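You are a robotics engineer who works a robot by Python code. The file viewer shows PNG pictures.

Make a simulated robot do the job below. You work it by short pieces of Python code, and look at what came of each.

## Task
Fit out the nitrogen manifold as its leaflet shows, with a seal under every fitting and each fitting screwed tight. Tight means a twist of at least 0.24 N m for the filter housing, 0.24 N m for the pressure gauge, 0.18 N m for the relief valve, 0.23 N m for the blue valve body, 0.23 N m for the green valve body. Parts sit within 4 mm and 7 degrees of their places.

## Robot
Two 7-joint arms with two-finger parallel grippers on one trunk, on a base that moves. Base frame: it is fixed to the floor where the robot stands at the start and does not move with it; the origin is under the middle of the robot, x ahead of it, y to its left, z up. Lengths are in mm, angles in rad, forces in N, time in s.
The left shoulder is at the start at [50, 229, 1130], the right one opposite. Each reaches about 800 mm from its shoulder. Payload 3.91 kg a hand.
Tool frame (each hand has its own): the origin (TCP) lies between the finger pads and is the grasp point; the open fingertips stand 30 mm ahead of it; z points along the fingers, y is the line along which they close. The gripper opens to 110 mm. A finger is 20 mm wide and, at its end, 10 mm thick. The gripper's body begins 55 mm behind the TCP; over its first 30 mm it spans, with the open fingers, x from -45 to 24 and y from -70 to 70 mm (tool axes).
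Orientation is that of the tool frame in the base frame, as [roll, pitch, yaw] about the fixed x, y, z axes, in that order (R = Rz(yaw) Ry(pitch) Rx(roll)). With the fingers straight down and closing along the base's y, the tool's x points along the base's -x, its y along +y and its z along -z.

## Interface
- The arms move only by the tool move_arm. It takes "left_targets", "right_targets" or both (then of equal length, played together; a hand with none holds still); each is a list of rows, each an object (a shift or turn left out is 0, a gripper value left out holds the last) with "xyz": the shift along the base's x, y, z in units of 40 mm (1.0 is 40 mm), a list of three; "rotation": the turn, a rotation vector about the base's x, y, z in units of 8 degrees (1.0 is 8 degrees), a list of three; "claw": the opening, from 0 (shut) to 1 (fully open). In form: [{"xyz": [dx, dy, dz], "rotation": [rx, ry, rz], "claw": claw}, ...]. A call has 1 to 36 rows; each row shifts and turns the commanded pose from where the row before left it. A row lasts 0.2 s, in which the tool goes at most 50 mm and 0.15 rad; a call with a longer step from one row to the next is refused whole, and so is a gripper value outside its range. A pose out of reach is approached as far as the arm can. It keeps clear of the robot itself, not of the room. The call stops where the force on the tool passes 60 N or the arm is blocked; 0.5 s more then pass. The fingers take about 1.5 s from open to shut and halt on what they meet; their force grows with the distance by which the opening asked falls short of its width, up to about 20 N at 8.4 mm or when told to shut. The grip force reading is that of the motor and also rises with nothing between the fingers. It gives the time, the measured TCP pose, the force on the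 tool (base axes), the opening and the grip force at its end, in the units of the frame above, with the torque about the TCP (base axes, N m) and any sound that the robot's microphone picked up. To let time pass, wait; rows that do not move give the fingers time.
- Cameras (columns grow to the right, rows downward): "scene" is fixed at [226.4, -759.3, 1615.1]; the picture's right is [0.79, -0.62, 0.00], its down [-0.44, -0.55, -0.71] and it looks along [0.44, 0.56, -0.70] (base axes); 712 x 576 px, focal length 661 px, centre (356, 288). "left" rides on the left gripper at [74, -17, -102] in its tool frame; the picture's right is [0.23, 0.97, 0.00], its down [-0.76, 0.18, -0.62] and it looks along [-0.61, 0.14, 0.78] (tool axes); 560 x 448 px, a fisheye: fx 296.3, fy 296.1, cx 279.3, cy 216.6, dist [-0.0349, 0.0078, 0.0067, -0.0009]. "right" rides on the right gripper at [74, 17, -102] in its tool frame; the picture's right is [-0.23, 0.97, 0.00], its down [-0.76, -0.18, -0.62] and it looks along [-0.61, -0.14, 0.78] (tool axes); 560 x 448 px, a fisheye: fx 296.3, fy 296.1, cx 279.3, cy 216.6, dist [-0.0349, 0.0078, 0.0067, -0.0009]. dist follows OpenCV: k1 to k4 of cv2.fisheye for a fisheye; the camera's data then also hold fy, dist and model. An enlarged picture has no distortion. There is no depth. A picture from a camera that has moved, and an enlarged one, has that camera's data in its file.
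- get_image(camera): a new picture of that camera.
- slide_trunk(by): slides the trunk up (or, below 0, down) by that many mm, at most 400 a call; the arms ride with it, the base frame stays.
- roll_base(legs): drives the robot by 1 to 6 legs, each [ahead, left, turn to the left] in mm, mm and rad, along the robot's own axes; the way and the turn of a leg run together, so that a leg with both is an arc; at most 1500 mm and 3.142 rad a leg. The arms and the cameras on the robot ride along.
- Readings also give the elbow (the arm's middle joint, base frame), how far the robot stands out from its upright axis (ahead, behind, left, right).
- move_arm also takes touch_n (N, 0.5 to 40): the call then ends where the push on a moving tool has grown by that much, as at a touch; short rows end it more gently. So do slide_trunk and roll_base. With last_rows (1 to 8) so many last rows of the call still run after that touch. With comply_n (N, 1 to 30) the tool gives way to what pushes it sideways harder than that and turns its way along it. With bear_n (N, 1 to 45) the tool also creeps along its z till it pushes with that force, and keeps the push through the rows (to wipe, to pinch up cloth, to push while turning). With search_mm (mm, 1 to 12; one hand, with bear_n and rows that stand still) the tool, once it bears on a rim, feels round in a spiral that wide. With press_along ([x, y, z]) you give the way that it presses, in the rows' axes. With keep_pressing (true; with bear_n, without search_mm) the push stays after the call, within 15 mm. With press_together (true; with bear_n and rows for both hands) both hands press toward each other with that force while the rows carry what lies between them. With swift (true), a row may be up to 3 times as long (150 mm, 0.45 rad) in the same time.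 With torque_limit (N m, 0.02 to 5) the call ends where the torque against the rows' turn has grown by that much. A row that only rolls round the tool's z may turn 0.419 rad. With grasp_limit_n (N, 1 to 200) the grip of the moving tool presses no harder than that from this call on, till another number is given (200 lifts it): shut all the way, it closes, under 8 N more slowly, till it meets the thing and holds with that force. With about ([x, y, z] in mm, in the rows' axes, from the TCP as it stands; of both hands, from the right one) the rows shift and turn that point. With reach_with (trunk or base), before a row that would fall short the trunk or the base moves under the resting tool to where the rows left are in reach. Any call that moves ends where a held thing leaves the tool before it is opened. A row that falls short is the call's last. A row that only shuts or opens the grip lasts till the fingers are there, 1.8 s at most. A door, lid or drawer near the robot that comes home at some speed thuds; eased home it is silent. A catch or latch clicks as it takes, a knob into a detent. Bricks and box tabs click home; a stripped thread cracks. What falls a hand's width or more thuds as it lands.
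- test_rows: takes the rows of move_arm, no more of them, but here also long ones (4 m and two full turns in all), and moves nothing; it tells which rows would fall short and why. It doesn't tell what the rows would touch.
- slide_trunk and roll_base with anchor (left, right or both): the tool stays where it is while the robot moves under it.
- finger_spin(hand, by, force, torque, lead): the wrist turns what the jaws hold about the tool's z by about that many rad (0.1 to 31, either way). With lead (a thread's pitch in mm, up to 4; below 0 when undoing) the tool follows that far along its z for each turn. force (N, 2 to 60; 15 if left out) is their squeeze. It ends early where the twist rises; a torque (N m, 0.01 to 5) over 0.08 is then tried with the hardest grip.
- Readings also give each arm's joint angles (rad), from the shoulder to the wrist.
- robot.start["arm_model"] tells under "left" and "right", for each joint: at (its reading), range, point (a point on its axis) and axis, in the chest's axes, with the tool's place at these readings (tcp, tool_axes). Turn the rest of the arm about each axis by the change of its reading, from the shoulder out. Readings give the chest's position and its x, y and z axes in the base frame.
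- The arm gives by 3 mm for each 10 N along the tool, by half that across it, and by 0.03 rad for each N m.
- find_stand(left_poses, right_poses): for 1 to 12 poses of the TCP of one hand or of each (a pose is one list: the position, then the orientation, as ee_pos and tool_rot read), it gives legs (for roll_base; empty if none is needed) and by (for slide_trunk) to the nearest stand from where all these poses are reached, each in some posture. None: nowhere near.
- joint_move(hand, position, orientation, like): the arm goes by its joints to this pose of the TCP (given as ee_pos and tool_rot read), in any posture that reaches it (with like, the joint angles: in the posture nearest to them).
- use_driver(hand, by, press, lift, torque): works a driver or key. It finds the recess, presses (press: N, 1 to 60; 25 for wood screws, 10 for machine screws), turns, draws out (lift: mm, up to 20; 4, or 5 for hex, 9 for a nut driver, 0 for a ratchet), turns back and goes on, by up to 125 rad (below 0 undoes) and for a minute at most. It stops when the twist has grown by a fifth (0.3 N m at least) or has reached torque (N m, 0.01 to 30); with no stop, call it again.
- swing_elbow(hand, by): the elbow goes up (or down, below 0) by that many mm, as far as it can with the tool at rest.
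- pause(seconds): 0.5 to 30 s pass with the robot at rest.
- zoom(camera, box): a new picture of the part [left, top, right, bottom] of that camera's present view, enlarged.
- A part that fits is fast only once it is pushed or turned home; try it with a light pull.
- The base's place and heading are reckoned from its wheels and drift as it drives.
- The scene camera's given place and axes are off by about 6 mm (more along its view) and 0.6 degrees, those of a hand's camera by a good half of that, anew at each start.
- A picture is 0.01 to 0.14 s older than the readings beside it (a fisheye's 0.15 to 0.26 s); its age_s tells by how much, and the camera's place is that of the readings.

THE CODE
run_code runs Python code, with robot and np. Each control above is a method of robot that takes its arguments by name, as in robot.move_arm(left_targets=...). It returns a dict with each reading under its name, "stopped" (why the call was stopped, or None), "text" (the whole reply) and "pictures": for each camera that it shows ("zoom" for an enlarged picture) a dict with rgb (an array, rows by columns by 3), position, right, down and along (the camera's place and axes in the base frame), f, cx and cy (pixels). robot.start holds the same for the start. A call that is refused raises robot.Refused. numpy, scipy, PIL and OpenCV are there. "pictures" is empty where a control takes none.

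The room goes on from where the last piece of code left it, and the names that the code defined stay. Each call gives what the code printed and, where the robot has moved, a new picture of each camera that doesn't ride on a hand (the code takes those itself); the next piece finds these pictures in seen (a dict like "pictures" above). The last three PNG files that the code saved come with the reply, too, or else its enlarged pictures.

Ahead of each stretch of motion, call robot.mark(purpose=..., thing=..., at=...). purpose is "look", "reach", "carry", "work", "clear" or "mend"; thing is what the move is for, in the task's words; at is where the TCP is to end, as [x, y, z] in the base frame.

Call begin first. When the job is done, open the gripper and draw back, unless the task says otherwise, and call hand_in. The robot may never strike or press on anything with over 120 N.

Request:
begin()

```text
The code runs in /workdir/runs/start0.
t: 0.0
left_ee_pos: [480.8, -6.8, 1090.6]
left_tool_rot: [3.14, 0.001, -3.14]
left_wrist_force: [-0.3, 0.1, -0.1]
left_torque: [0.0, -0.01, -0.01]
left_opening: 110.1
left_gripper_force: 0.1
left_joint angles: [1.866, 0.15, -1.506, 1.279, -1.319, 1.754, -1.979]
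left_elbow: [343.6, 255.2, 1220.6]
right_ee_pos: [282.6, -305.5, 1152.4]
right_tool_rot: [-3.141, 0.001, 3.14]
right_wrist_force: [-0.3, -0.3, 0.4]
right_torque: [0.03, 0.02, -0.01]
right_opening: 110.2
right_gripper_force: 0.2
right_joint angles: [-0.014, 2.012, 0.616, 2.154, -0.864, 1.763, -2.34]
right_elbow: [67.0, -502.7, 1274.0]
trunk travel left (down, up): [-350.0, 153.0]
robot x, y, heading: [-0.6, 0.3, -0.001]
stands out: [526.0, 295.0, 317.0, 577.0]
chest position: [-0.7, -0.3, 1130.4]
chest axes: [[1.0, 0.0, 0.0], [0.0, 1.0, 0.0], [0.0, 0.0, 1.0]]
at 0 s; pictures: scene
```

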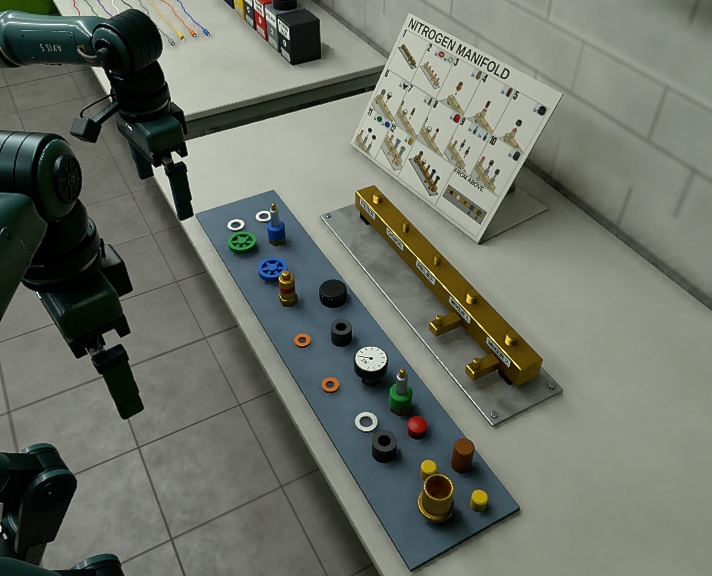

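```python
from PIL import Image
import cv2, json
print({k:(v if k not in('pictures','arm_model') else None) for k,v in robot.start.items() if k!='text'})
print(robot.start['arm_model'])
def save(p,name):
    Image.fromarray(p['rgb']).save(name)
z=robot.zoom(camera='scene',box=[345,5,570,245]); p=z['pictures']['zoom']; print(p['rgb'].shape,{k:v for k,v in p.items() if k!='rgb'}); save(p,'z1.png')
for c in ['left','right']:
    r=robot.get_image(camera=c); p=r['pictures'][c]; save(p,c+'.png'); print({k:v for k,v in p.items() if k!='rgb'})
```

```text
{'stopped': None, 't': 0.0, 'left_ee_pos': [480.8, -6.8, 1090.6], 'left_tool_rot': [3.14, 0.001, -3.14], 'left_wrist_force': [-0.3, 0.1, -0.1], 'left_torque': [0.0, -0.01, -0.01], 'left_opening': 110.1, 'left_gripper_force': 0.1, 'left_joint angles': [1.866, 0.15, -1.506, 1.279, -1.319, 1.754, -1.979], 'left_elbow': [343.6, 255.2, 1220.6], 'right_ee_pos': [282.6, -305.5, 1152.4], 'right_tool_rot': [-3.141, 0.001, 3.14], 'right_wrist_force': [-0.3, -0.3, 0.4], 'right_torque': [0.03, 0.02, -0.01], 'right_opening': 110.2, 'right_gripper_force': 0.2, 'right_joint angles': [-0.014, 2.012, 0.616, 2.154, -0.864, 1.763, -2.34], 'right_elbow': [67.0, -502.7, 1274.0], 'trunk travel left (down, up)': [-350.0, 153.0], 'robot x, y, heading': [-0.6, 0.3, -0.001], 'stands out': [526.0, 295.0, 317.0, 577.0], 'chest position': [-0.7, -0.3, 1130.4], 'chest axes': [[1.0, 0.0, 0.0], [0.0, 1.0, 0.0], [0.0, 0.0, 1.0]], 'pictures': None, 'arm_model': None}
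{'left': {'at': [1.86506, 0.1508, -1.50639, 1.27915, -1.31999, 1.75458, -1.9792], 'range': [[-1.15192, 2.96706], [-0.40143, 2.56563], [-2.56563, 2.56563], [0.03491, 2.51327], [-2.86234, 2.86234], [-2.00713, 2.00713], [-3.00197, 3.00197]], 'point': [[50.0, 164.6, 0.0], [50.0, 229.0, 0.0], [138.0, 243.0, 26.7], [345.8, 255.9, 91.0], [400.8, 177.8, 113.4], [480.7, -6.1, 150.8], [480.7, -6.1, 95.8]], 'axis': [[0.0, -1.0, 0.0], [-0.29, 0.0, 0.957], [-0.9462, -0.1503, -0.2867], [0.2986, -0.0636, -0.9523], [-0.3917, 0.9017, -0.183], [0.9172, 0.3985, 0.0004], [-0.0005, 0.0002, 1.0]], 'slides': [False, False, False, False, False, False, False], 'tcp': [480.8, -6.1, -39.2], 'tool_axes': [[-1.0, -0.0014, -0.0005], [-0.0014, 1.0, -0.0002], [0.0005, -0.0002, -1.0]]}, 'right': {'at': [-0.01431, 2.01254, 0.6154, 2.15321, -0.86411, 1.76243, -2.34118], 'range': [[-1.15192, 2.96706], [-0.40143, 2.56563], [-2.56563, 2.56563], [0.03491, 2.51327], [-2.86234, 2.86234], [-2.00713, 2.00713], [-3.00197, 3.00197]], 'point': [[50.0, -164.6, 0.0], [50.0, -229.0, 0.0], [50.6, -313.1, 39.8], [68.4, -504.3, 142.7], [143.3, -449.2, 173.8], [283.0, -305.7, 212.7], [283.0, -305.7, 157.7]], 'axis': [[0.0, -1.0, 0.0], [-0.9999, 0.0, 0.0143], [0.0061, -0.904, 0.4275], [-0.5666, 0.3491, 0.7464], [0.6847, 0.7034, 0.1908], [-0.7165, 0.6976, -0.0002], [0.0004, 0.0002, -1.0]], 'slides': [False, False, False, False, False, False, False], 'tcp': [283.0, -305.6, 22.7], 'tool_axes': [[-1.0, 0.0016, -0.0004], [0.0016, 1.0, 0.0002], [0.0004, 0.0002, -1.0]]}}
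(576, 712, 3) {'position': array([ 226.4, -759.3, 1615.1]), 'right': array([ 0.786 , -0.6182,  0.    ]), 'down': array([-0.4353, -0.5534, -0.7101]), 'along': array([ 0.439 ,  0.5581, -0.7041]), 'f': 1586.6, 'cx': 112.4, 'cy': 679.2, 'age_s': 0.036}
{'position': array([ 407.8,  -24.1, 1193.1]), 'right': array([-2.288e-01,  9.735e-01,  2.000e-04]), 'down': array([0.7602, 0.1785, 0.6247]), 'along': array([ 0.6082,  0.143 , -0.7808]), 'f': 296.3, 'cx': 279.3, 'cy': 216.6, 'fy': 296.1, 'dist': array([-0.0349,  0.0078,  0.0067, -0.0009]), 'model': 'fisheye', 'age_s': 0.241}
{'position': array([ 208.5, -289.8, 1253.6]), 'right': array([0.2285, 0.9735, 0.0012]), 'down': array([ 0.7611, -0.1794,  0.6234]), 'along': array([ 0.6071, -0.1415, -0.7819]), 'f': 296.3, 'cx': 279.3, 'cy': 216.6, 'fy': 296.1, 'dist': array([-0.0349,  0.0078,  0.0067, -0.0009]), 'model': 'fisheye', 'age_s': 0.239}
at 0 s; pictures: z1.png, left.png, right.png
```

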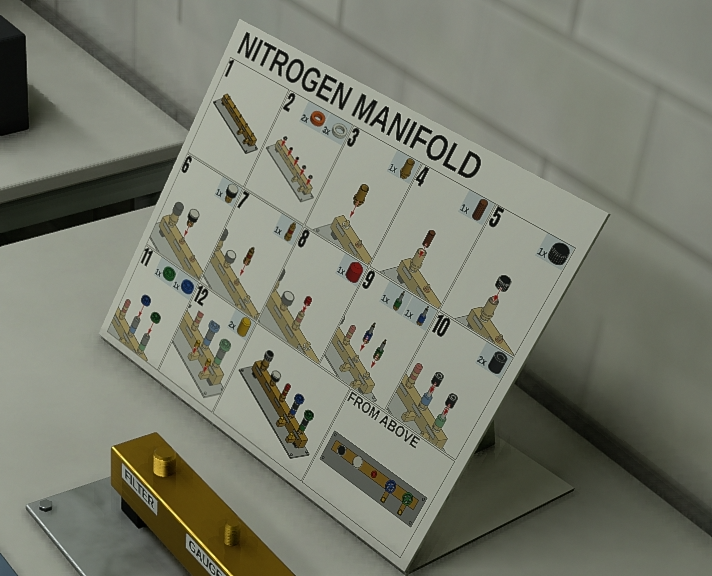

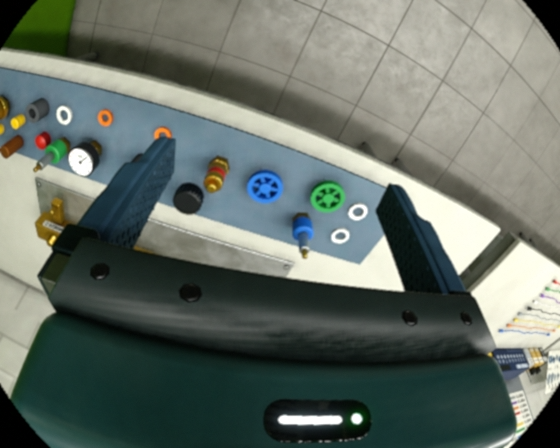

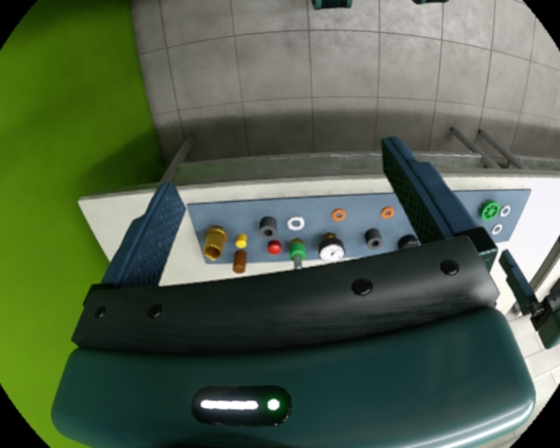

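```python
def zoom(cam,box,name):
    z=robot.zoom(camera=cam,box=box); p=z['pictures']['zoom']; save(p,name); return p
# rectify the leaflet from several zooms
def scene_to_zoom(p,base):
    pass
base=robot.get_image(camera='scene')['pictures']['scene']
print({k:v for k,v in base.items() if k!='rgb'})
tiles=[]
S=6
big=np.zeros((576*S,712*S,3),np.uint8)
def mosaic(x0,y0,x1,y1):
    w,h=712/6,96
    xs=np.arange(x0,x1,110); ys=np.arange(y0,y1,90)
    for x in xs:
        for y in ys:
            xx=min(x,712-119); yy=min(y,576-96)
            p=robot.zoom(camera='scene',box=[int(xx),int(yy),int(xx)+118,int(yy)+96])['pictures']['zoom']
            s=p['f']/base['f']
            # big px = S*(u_scene+0.5)-0.5
            k=S/s
            M=np.array([[k,0,S*(base['cx'])-k*p['cx']],[0,k,S*(base['cy'])-k*p['cy']]])
            w_=cv2.warpAffine(p['rgb'],M,(712*S,576*S),flags=cv2.INTER_CUBIC)
            m=cv2.warpAffine(np.ones(p['rgb'].shape[:2],np.uint8),M,(712*S,576*S),flags=cv2.INTER_NEAREST)
            m=cv2.erode(m,np.ones((5,5),np.uint8))
            big[m>0]=w_[m>0]
mosaic(180,5,600,570)
Image.fromarray(big).save('/tmp/big0.png')
src=np.float32([[409.5,13.3],[563,94],[478.5,243],[351,145.7]])*S
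dst=np.float32([[0,0],[1500,0],[1500,1200],[0,1200]])
H=cv2.getPerspectiveTransform(src,dst)
leaf=cv2.warpPerspective(big,H,(1500,1200),flags=cv2.INTER_CUBIC)
Image.fromarray(leaf).save('leaf.png')
```

```text
{'position': array([ 226.4, -759.3, 1615.1]), 'right': array([ 0.786 , -0.6182,  0.    ]), 'down': array([-0.4353, -0.5534, -0.7101]), 'along': array([ 0.439 ,  0.5581, -0.7041]), 'f': 661.1, 'cx': 356.0, 'cy': 288.0, 'age_s': 0.036}
at 0 s; pictures: leaf.png
```

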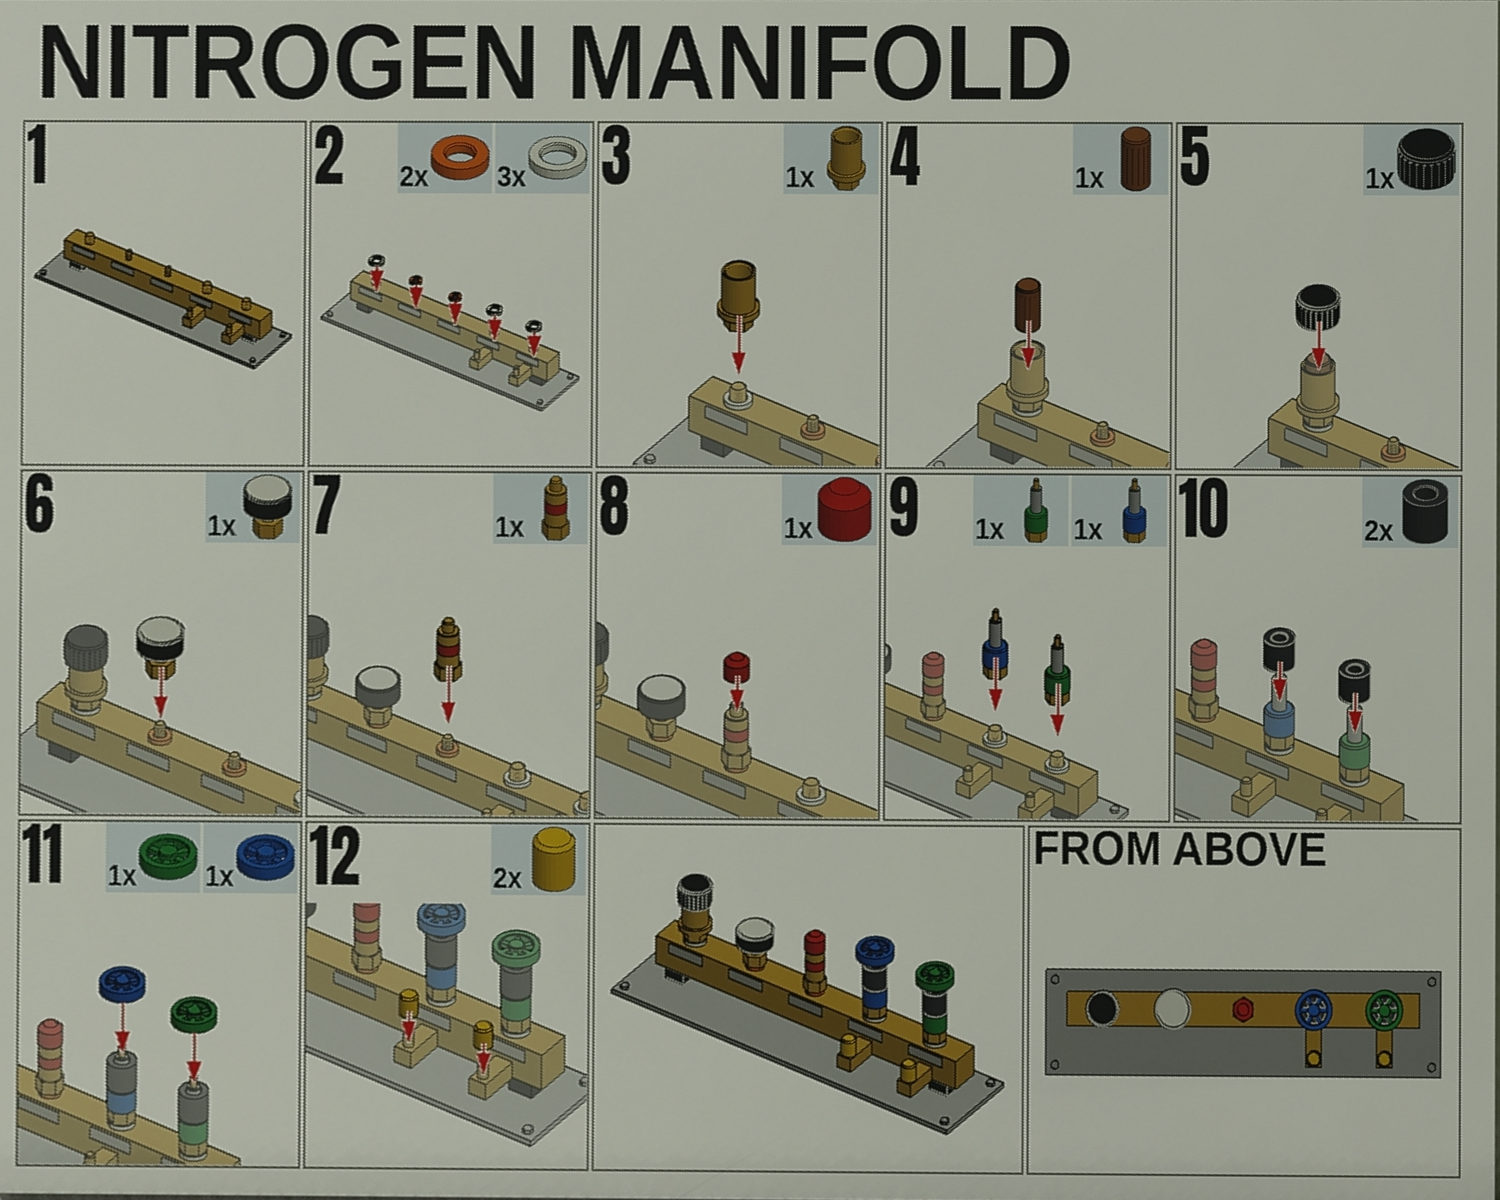

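```python
def crop(img,box,name,s=S,out=1.0):
    x0,y0,x1,y1=[int(v*s) for v in box]
    im=img[y0:y1,x0:x1]
    if out!=1: im=cv2.resize(im,None,fx=out,fy=out,interpolation=cv2.INTER_CUBIC)
    Image.fromarray(im).save(name)
crop(big,[190,180,390,360],'a.png')
crop(big,[310,335,530,545],'b.png')
crop(big,[315,175,570,430],'c.png')
```

```text
at 0 s; pictures: a.png, b.png, c.png
```

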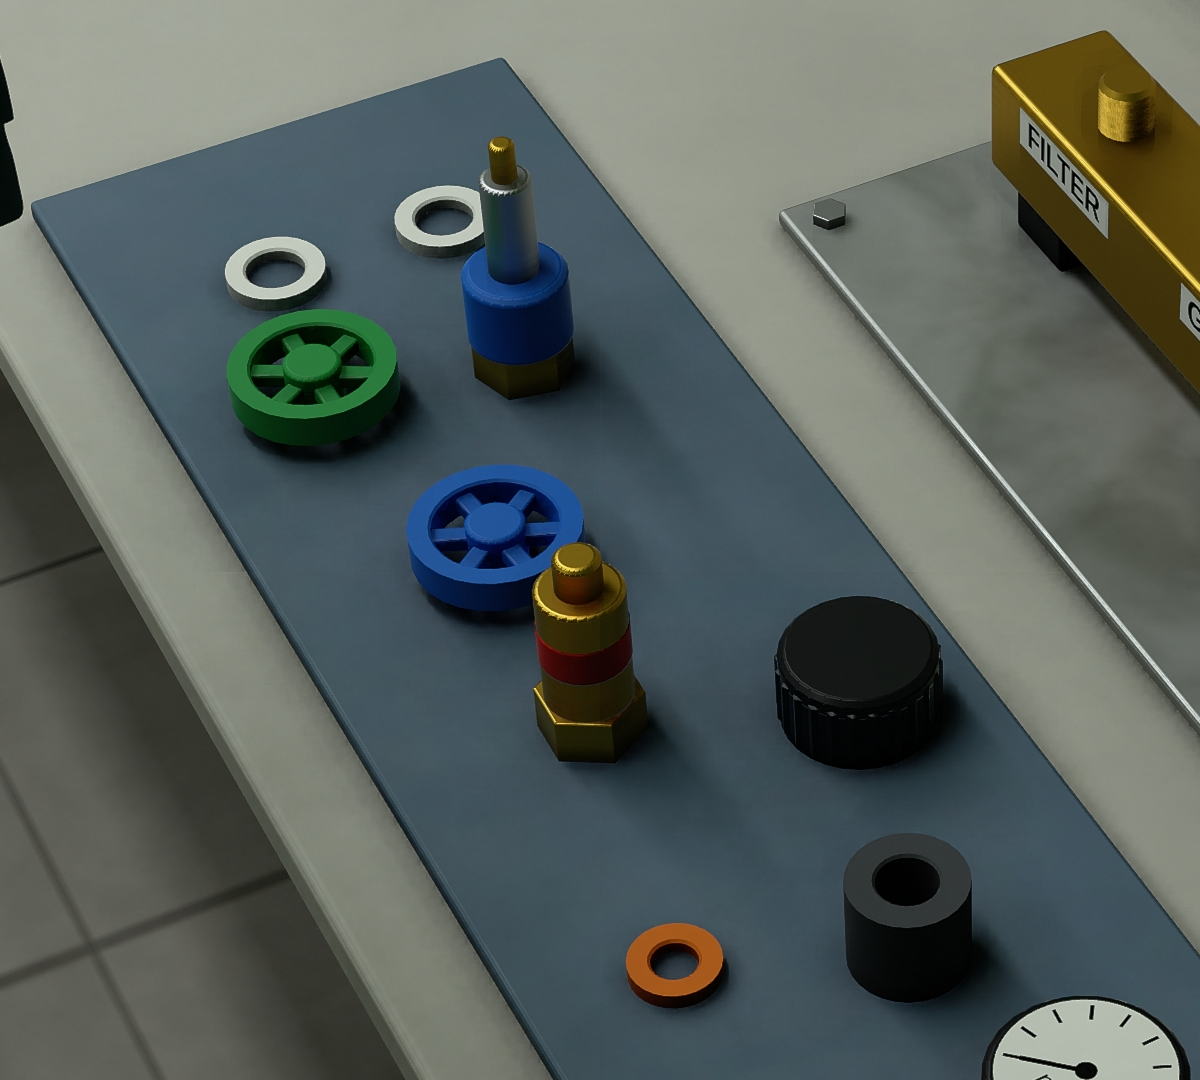

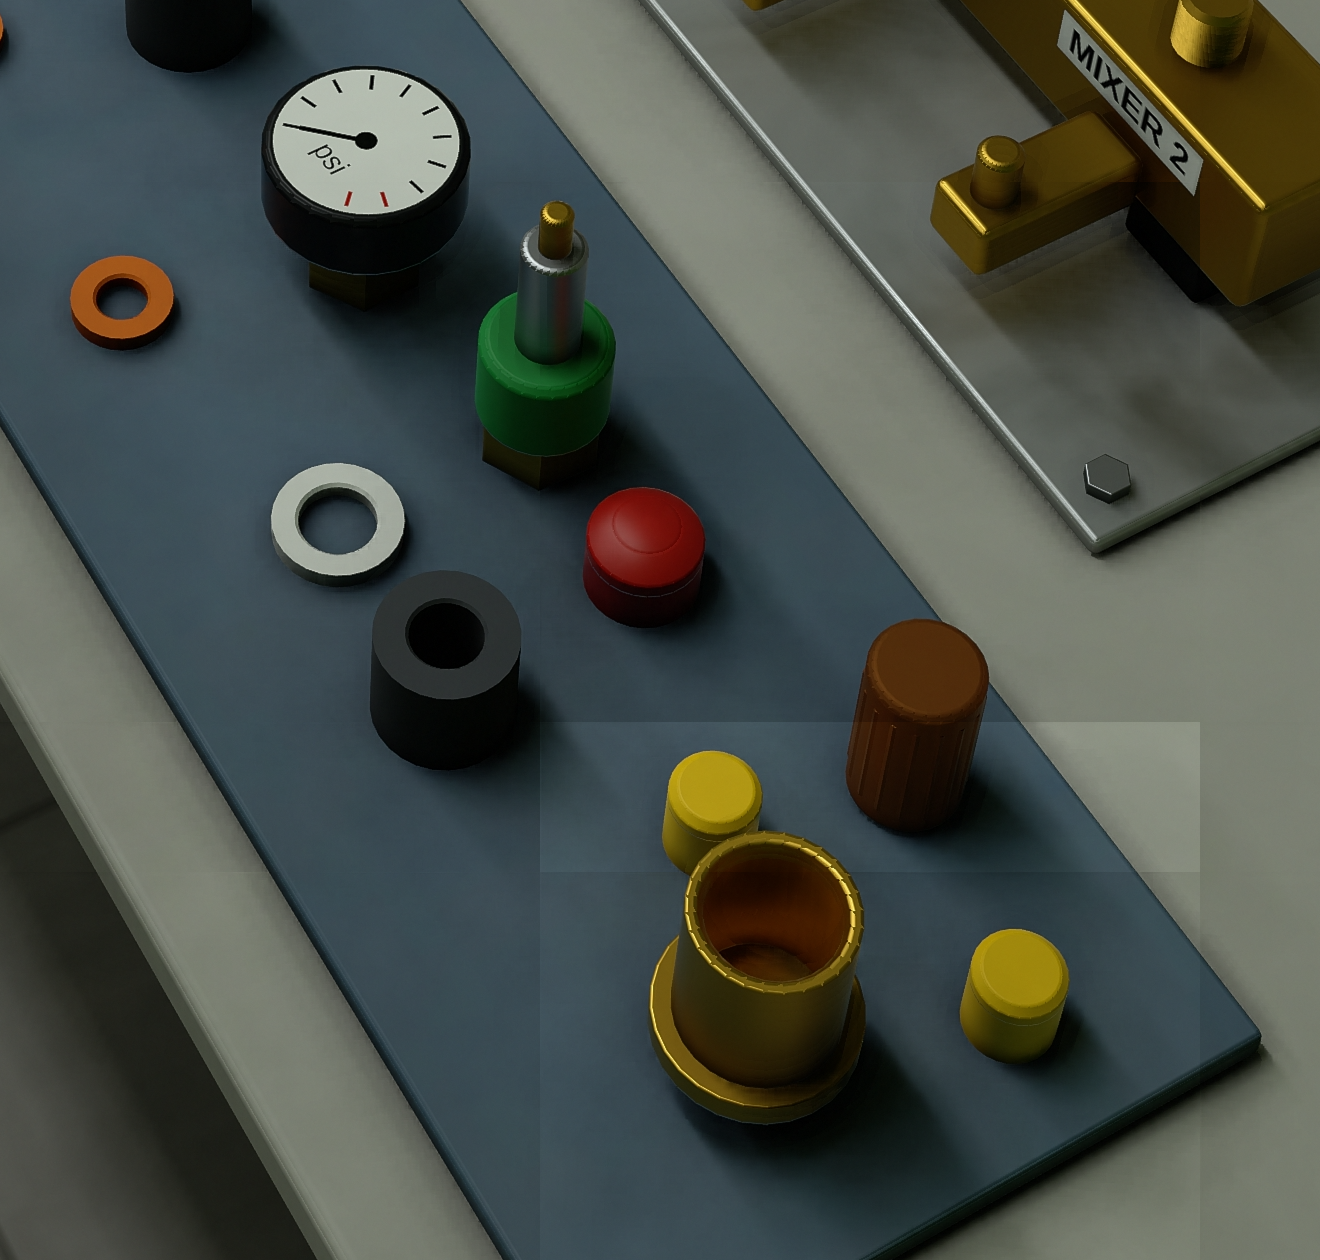

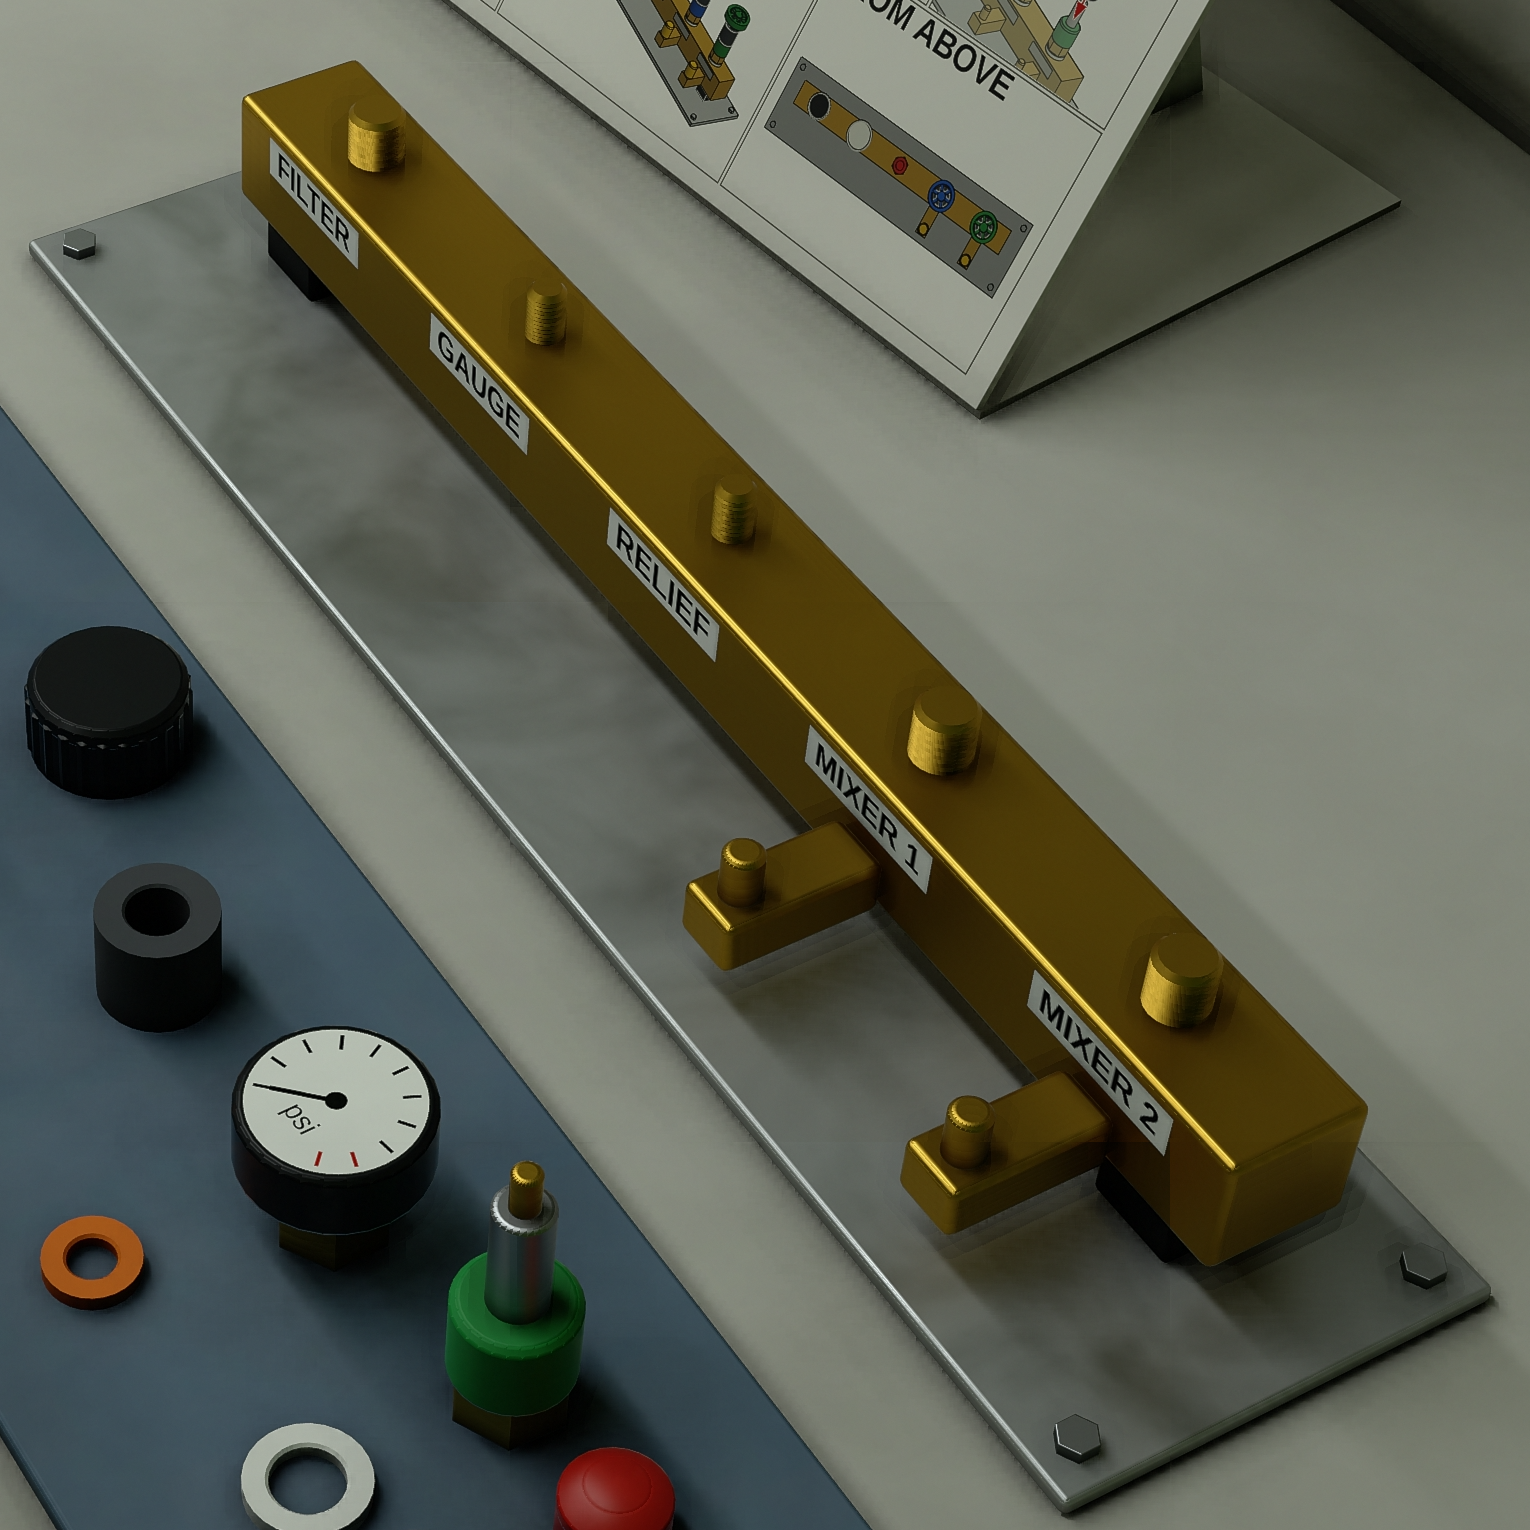

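```python
ZL1=zoom('left',[200,130,400,290],'a.png')
ZL2=zoom('left',[0,80,200,240],'b.png')
ZR1=zoom('right',[190,160,370,304],'c.png')
for p in (ZL1,ZL2,ZR1): print(p['rgb'].shape,{k:v for k,v in p.items() if k!='rgb'})
```

```text
(560, 560, 3) {'position': array([ 407.8,  -24.1, 1193.1]), 'right': array([-2.288e-01,  9.735e-01,  2.000e-04]), 'down': array([0.7602, 0.1785, 0.6247]), 'along': array([ 0.6082,  0.143 , -0.7808]), 'f': 762.9, 'cx': 216.6, 'cy': 299.7, 'age_s': 0.241}
(560, 560, 3) {'position': array([ 407.8,  -24.1, 1193.1]), 'right': array([-2.288e-01,  9.735e-01,  2.000e-04]), 'down': array([0.7602, 0.1785, 0.6247]), 'along': array([ 0.6082,  0.143 , -0.7808]), 'f': 407.6, 'cx': 672.1, 'cy': 419.7, 'age_s': 0.241}
(560, 560, 3) {'position': array([ 208.5, -289.8, 1253.6]), 'right': array([0.2285, 0.9735, 0.0012]), 'down': array([ 0.7611, -0.1794,  0.6234]), 'along': array([ 0.6071, -0.1415, -0.7819]), 'f': 860.3, 'cx': 277.3, 'cy': 230.2, 'age_s': 0.239}
at 0 s; pictures: a.png, b.png, c.png
```

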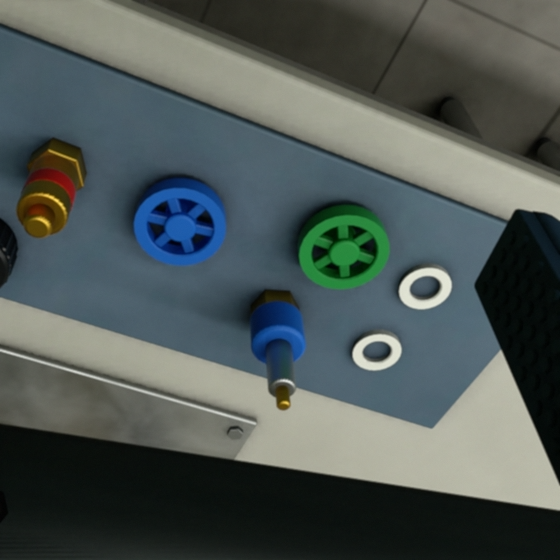

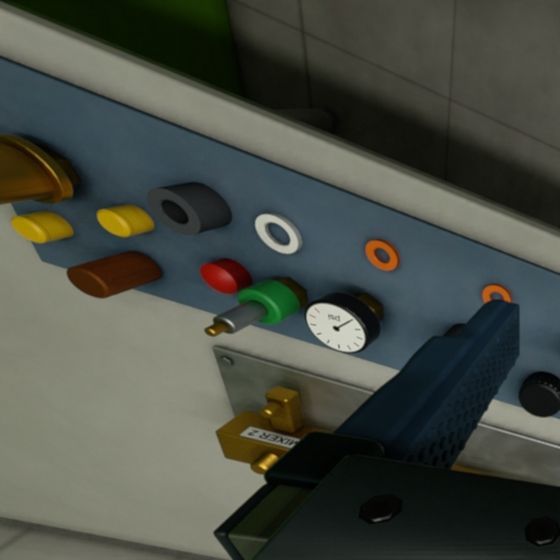

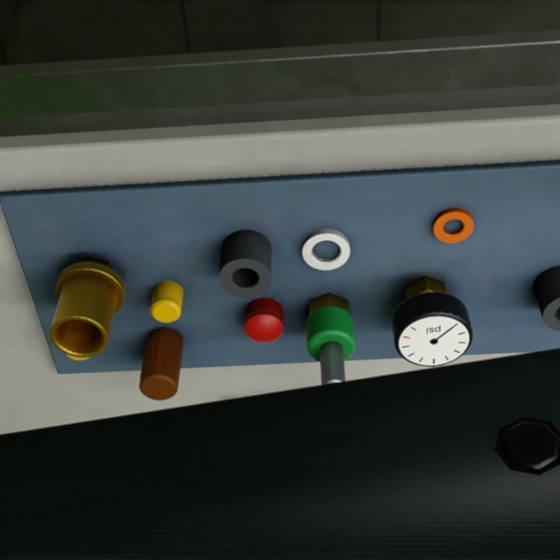

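```python
from scipy.spatial.transform import Rotation as Rot
from scipy.optimize import least_squares
BIG=dict(base); BIG.update(f=base['f']*6,cx=356*6,cy=288*6); BIG['rgb']=big
def Rcam(p):
    R=np.array([p['right'],p['down'],p['along']],float).T
    u,s,vt=np.linalg.svd(R); return u@vt
def ray(p,u,v):
    x=(u-p['cx'])/p['f']; y=(v-p['cy'])/p.get('fy',p['f'])
    if p.get('model')=='fisheye':
        q=cv2.fisheye.undistortPoints(np.array([[[x,y]]],float),np.eye(3),np.array(p['dist'],float))[0,0]; x,y=q
    d=Rcam(p)@np.array([x,y,1.]); return np.array(p['position'],float),d/np.linalg.norm(d)
def proj(p,X):
    X=np.atleast_2d(X); q=(X-np.array(p['position']))@Rcam(p)
    x=q[:,0]/q[:,2]; y=q[:,1]/q[:,2]
    if p.get('model')=='fisheye':
        r=np.hypot(q[:,0],q[:,1]); th=np.arctan2(r,q[:,2]); k=p['dist']
        td=th*(1+k[0]*th**2+k[1]*th**4+k[2]*th**6+k[3]*th**8); x=td*q[:,0]/np.maximum(r,1e-9); y=td*q[:,1]/np.maximum(r,1e-9)
    return np.c_[p['f']*x+p['cx'],p.get('fy',p['f'])*y+p['cy']]
def tri(obs):
    A=np.zeros((3,3)); b=np.zeros(3); rs=[ray(*o) for o in obs]
    for o,d in rs:
        M=np.eye(3)-np.outer(d,d); A+=M; b+=M@o
    X=np.linalg.solve(A,b)
    return X,[round(float(np.linalg.norm(np.cross(X-o,d))),1) for o,d in rs]
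def onz(p,u,v,z):
    o,d=ray(p,u,v); return o+d*(z-o[2])/d[2]
A=lambda u,v:(BIG,u+1140,v+1080); B=lambda u,v:(BIG,u+1860,v+2010); C=lambda u,v:(BIG,u+1890,v+1050)
F={'w1':[A(275.5,269),(ZL1,425,288)],'w2':[A(443,216),(ZL1,377,351)],'gw':[A(312,362),(ZL1,344,253)],'bw':[A(495,522),(ZL1,180,227)],
'bv':[A(501,144),(ZL1,283,404)],'rel':[A(576,558),(ZL1,37,227)],'matc':[A(503,58),(ZL1,433,427)],'bolt1':[A(829,208),(ZL1,235,433)],
'gauge':[B(366,140),(ZL2,336,328),(ZR1,434,341)],'o2':[B(122,297),(ZL2,381,255),(ZR1,453,227)],'w3':[B(338,519),(ZL2,278,234),(ZR1,326,251)],
's2':[B(446,634),(ZL2,174,211),(ZR1,245,277)],'gv':[B(558,212),(ZL2,209,331)],'bolt2':[B(1107,473),(ZL2,226,361)],'o1':[A(674,960),(ZL2,496,295)],
'red':[B(646,525),(ZR1,264,328)],'y1':[B(714,788),(ZR1,166,311)],'el':[B(927,667),(ZR1,159,386)],'hous':[B(774,912),(ZR1,79,336)]}
np.set_printoptions(precision=2,suppress=True,linewidth=160)
for k,o in F.items(): print(k,*tri(o))
```

```text
w1 [667.78 176.29 797.06] [6.4, 6.4]
w2 [723.38 162.75 801.14] [6.9, 6.9]
gw [644.05 110.69 812.97] [5.7, 5.7]
bw [646.72  10.54 816.19] [5.3, 5.3]
bv [702.32  82.88 888.56] [6.4, 6.4]
rel [629.8  -64.42 867.37] [5.4, 5.4]
matc [791.24 233.19 795.32] [8.0, 8.0]
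bolt1 [824.65  86.95 802.93] [7.3, 7.3]
gauge [ 634.08 -282.27  852.3 ] [5.4, 4.4, 1.2]
o2 [ 576.75 -256.63  807.85] [5.2, 3.8, 1.4]
w3 [ 578.28 -341.98  807.48] [5.1, 4.0, 1.4]
s2 [ 566.46 -394.79  833.66] [4.6, 3.8, 1.0]
gv [ 633.36 -351.25  891.84] [4.2, 4.2]
bolt2 [ 735.67 -445.12  804.08] [5.1, 5.1]
o1 [ 593.39 -156.26  805.24] [3.3, 3.3]
red [ 622.53 -396.99  824.96] [1.6, 1.6]
y1 [ 588.22 -458.04  826.93] [2.5, 2.5]
el [ 633.43 -474.85  852.37] [2.2, 2.2]
hous [ 559.89 -502.31  867.81] [2.4, 2.4]
at 0 s; pictures: none, as the robot has not moved
```

```python
zoom('scene',[0,330,300,576],'a.png')
ZR2=zoom('right',[130,0,530,260],'b.png')
for nm,uv,z in [('edge1',(150,172),797),('edge2',(383,575),797),('edgeB',(225,307),797),('matFL',(195.5,214),800),('matBL',(274,189.7),800),('matBR',(520,508),800),('matFR',(411,568),800),
   ('leafBL',(351,146),797),('leafBR',(478.5,243),797)]:
    print(nm,onz(base,*uv,z))
for nm,o in [('S1',C(376,165)),('S2',C(546,335)),('S3',C(733,530)),('S4',C(941,750)),('S5',C(1179,1000))]:
    print(nm,onz(*o,850))
```

```text
edge1 [608.22 437.67 797.  ]
edge2 [ 454.39 -522.83  797.  ]
edgeB [532.12  -8.7  797.  ]
matFL [613.85 245.74 800.  ]
matBL [779.64 217.3  800.  ]
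matBR [ 650.35 -568.09  800.  ]
matFR [ 485.99 -538.42  800.  ]
leafBL [1007.39  251.76  797.  ]
leafBR [ 992.73 -158.92  797.  ]
S1 [877.52   2.27 850.  ]
S2 [864.59 -93.57 850.  ]
S3 [ 849.38 -191.49  850.  ]
S4 [ 833.38 -290.03  850.  ]
S5 [ 817.53 -389.89  850.  ]
at 0 s; pictures: a.png, b.png
```

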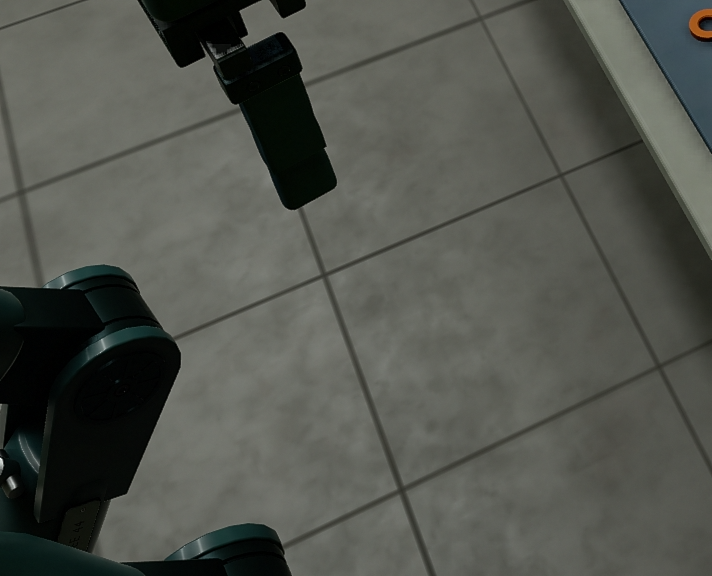

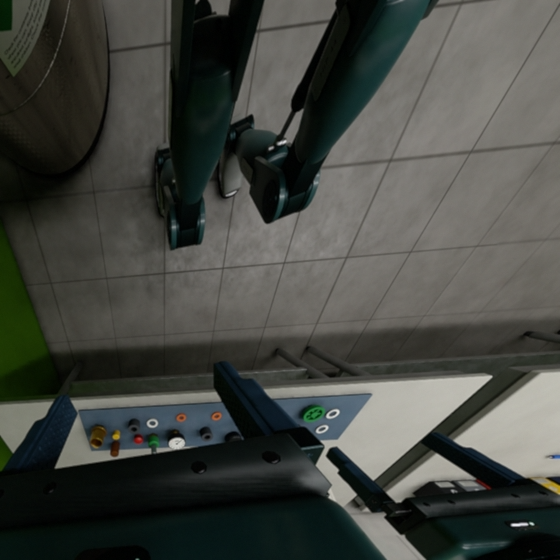

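```python
print('Lknee',tri([(base,60,455),(ZR2,292,205)]))
print('Rknee',tri([(base,98,556),(ZR2,188,240)]))
for uv in [(108,100),(95,150),(50,178),(5,165)]: print('bin',onz(ZR2,*uv,0))
for uv in [(62,392),(277,352),(305,350),(527,335)]: print('leg foot',onz(ZR2,*uv,0))
print('foot',onz(ZR2,228,196,30),onz(ZR2,162,215,30))
print('table corners',onz(ZR2,491,374,797),onz(ZR2,0,402,797))
D=[np.pi,0,np.pi]
pts=[[877,2,880],[877,2,1010],[817,-390,880],[817,-390,1000],[560,-502,830],[600,-540,830],[723,163,830],[668,176,830],[577,-257,830]]
r=robot.find_stand(right_poses=[p+D for p in pts]); print(r['text'])
r=robot.find_stand(left_poses=[p+D for p in pts]); print(r['text'])
r=robot.find_stand(left_poses=[p+D for p in [[877,2,880],[877,2,1010],[817,-390,880],[817,-390,1000],[723,163,830],[668,176,830]]],right_poses=[p+D for p in [[877,2,880],[877,2,1010],[817,-390,880],[817,-390,1000],[560,-502,830],[600,-540,830]]]); print(r['text'])
ZR3=zoom('right',[200,0,440,60],'a.png')
```

```text
Lknee (array([189.68, 141.66, 470.66]), [7.1, 7.1])
Rknee (array([ 186.31, -164.24,  589.03]), [5.6, 5.6])
bin [-260.6  -299.89    0.  ]
bin [-168.83 -385.59    0.  ]
bin [-144.84 -593.4     0.  ]
bin [-216.95 -752.75    0.  ]
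leg foot [  803.63 -1030.72     0.  ]
leg foot [848.7  463.52   0.  ]
leg foot [876.05 636.32   0.  ]
leg foot [1087.73 1938.76    0.  ]
foot [ 78.56 116.9   30.  ] [  70.37 -162.29   30.  ]
table corners [626.41 524.7  797.  ] [ 415.09 -743.94  797.  ]
legs: [[300.0, 75.0, 0.0], [0.0, 0.0, 0.262]]
by: 0.0
legs: [[300.0, -300.0, 0.0], [0.0, 0.0, -0.262]]
by: 0.0
legs: None
by: None
at 0 s; pictures: scene, a.png
```

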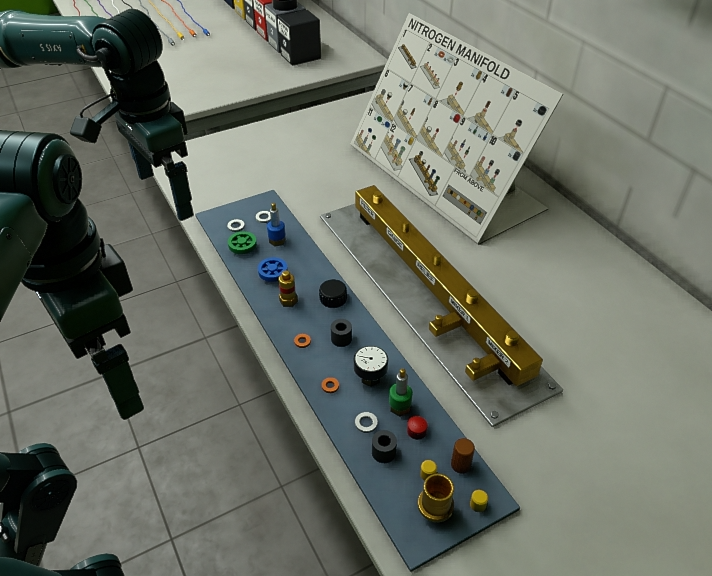

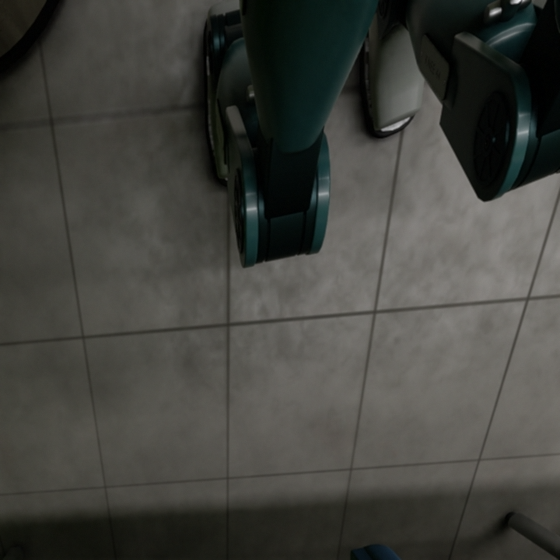

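```python
crop(big,[355,185,385,210],'a.png',out=4)
ims=[]
for c in [C(376,135),C(546,312),C(733,510),C(941,730),C(1179,980),C(742,875),C(968,1135)]:
    u,v=c[1],c[2]; ims.append(cv2.resize(big[v-70:v+70,u-60:u+60],None,fx=3.3,fy=3.3,interpolation=cv2.INTER_CUBIC))
ims.append(np.zeros_like(ims[0]))
Image.fromarray(np.vstack([np.hstack(ims[:4]),np.hstack(ims[4:])])).save('a.png')
def gam(im,g=0.5): return (255*(im/255.)**g).astype(np.uint8)
ZF1=robot.zoom(camera='right',box=[100,160,220,280])['pictures']['zoom']
ZF2=robot.zoom(camera='right',box=[360,120,480,240])['pictures']['zoom']
Image.fromarray(gam(np.hstack([ZF1['rgb'],ZF2['rgb']]))).save('b.png')
ZS1=robot.zoom(camera='scene',box=[30,270,215,420])['pictures']['zoom']
ZS2=robot.zoom(camera='scene',box=[60,80,245,230])['pictures']['zoom']
Image.fromarray(gam(np.hstack([ZS1['rgb'],ZS2['rgb']]))).save('c.png')
```

```text
at 0 s; pictures: a.png, b.png, c.png
```

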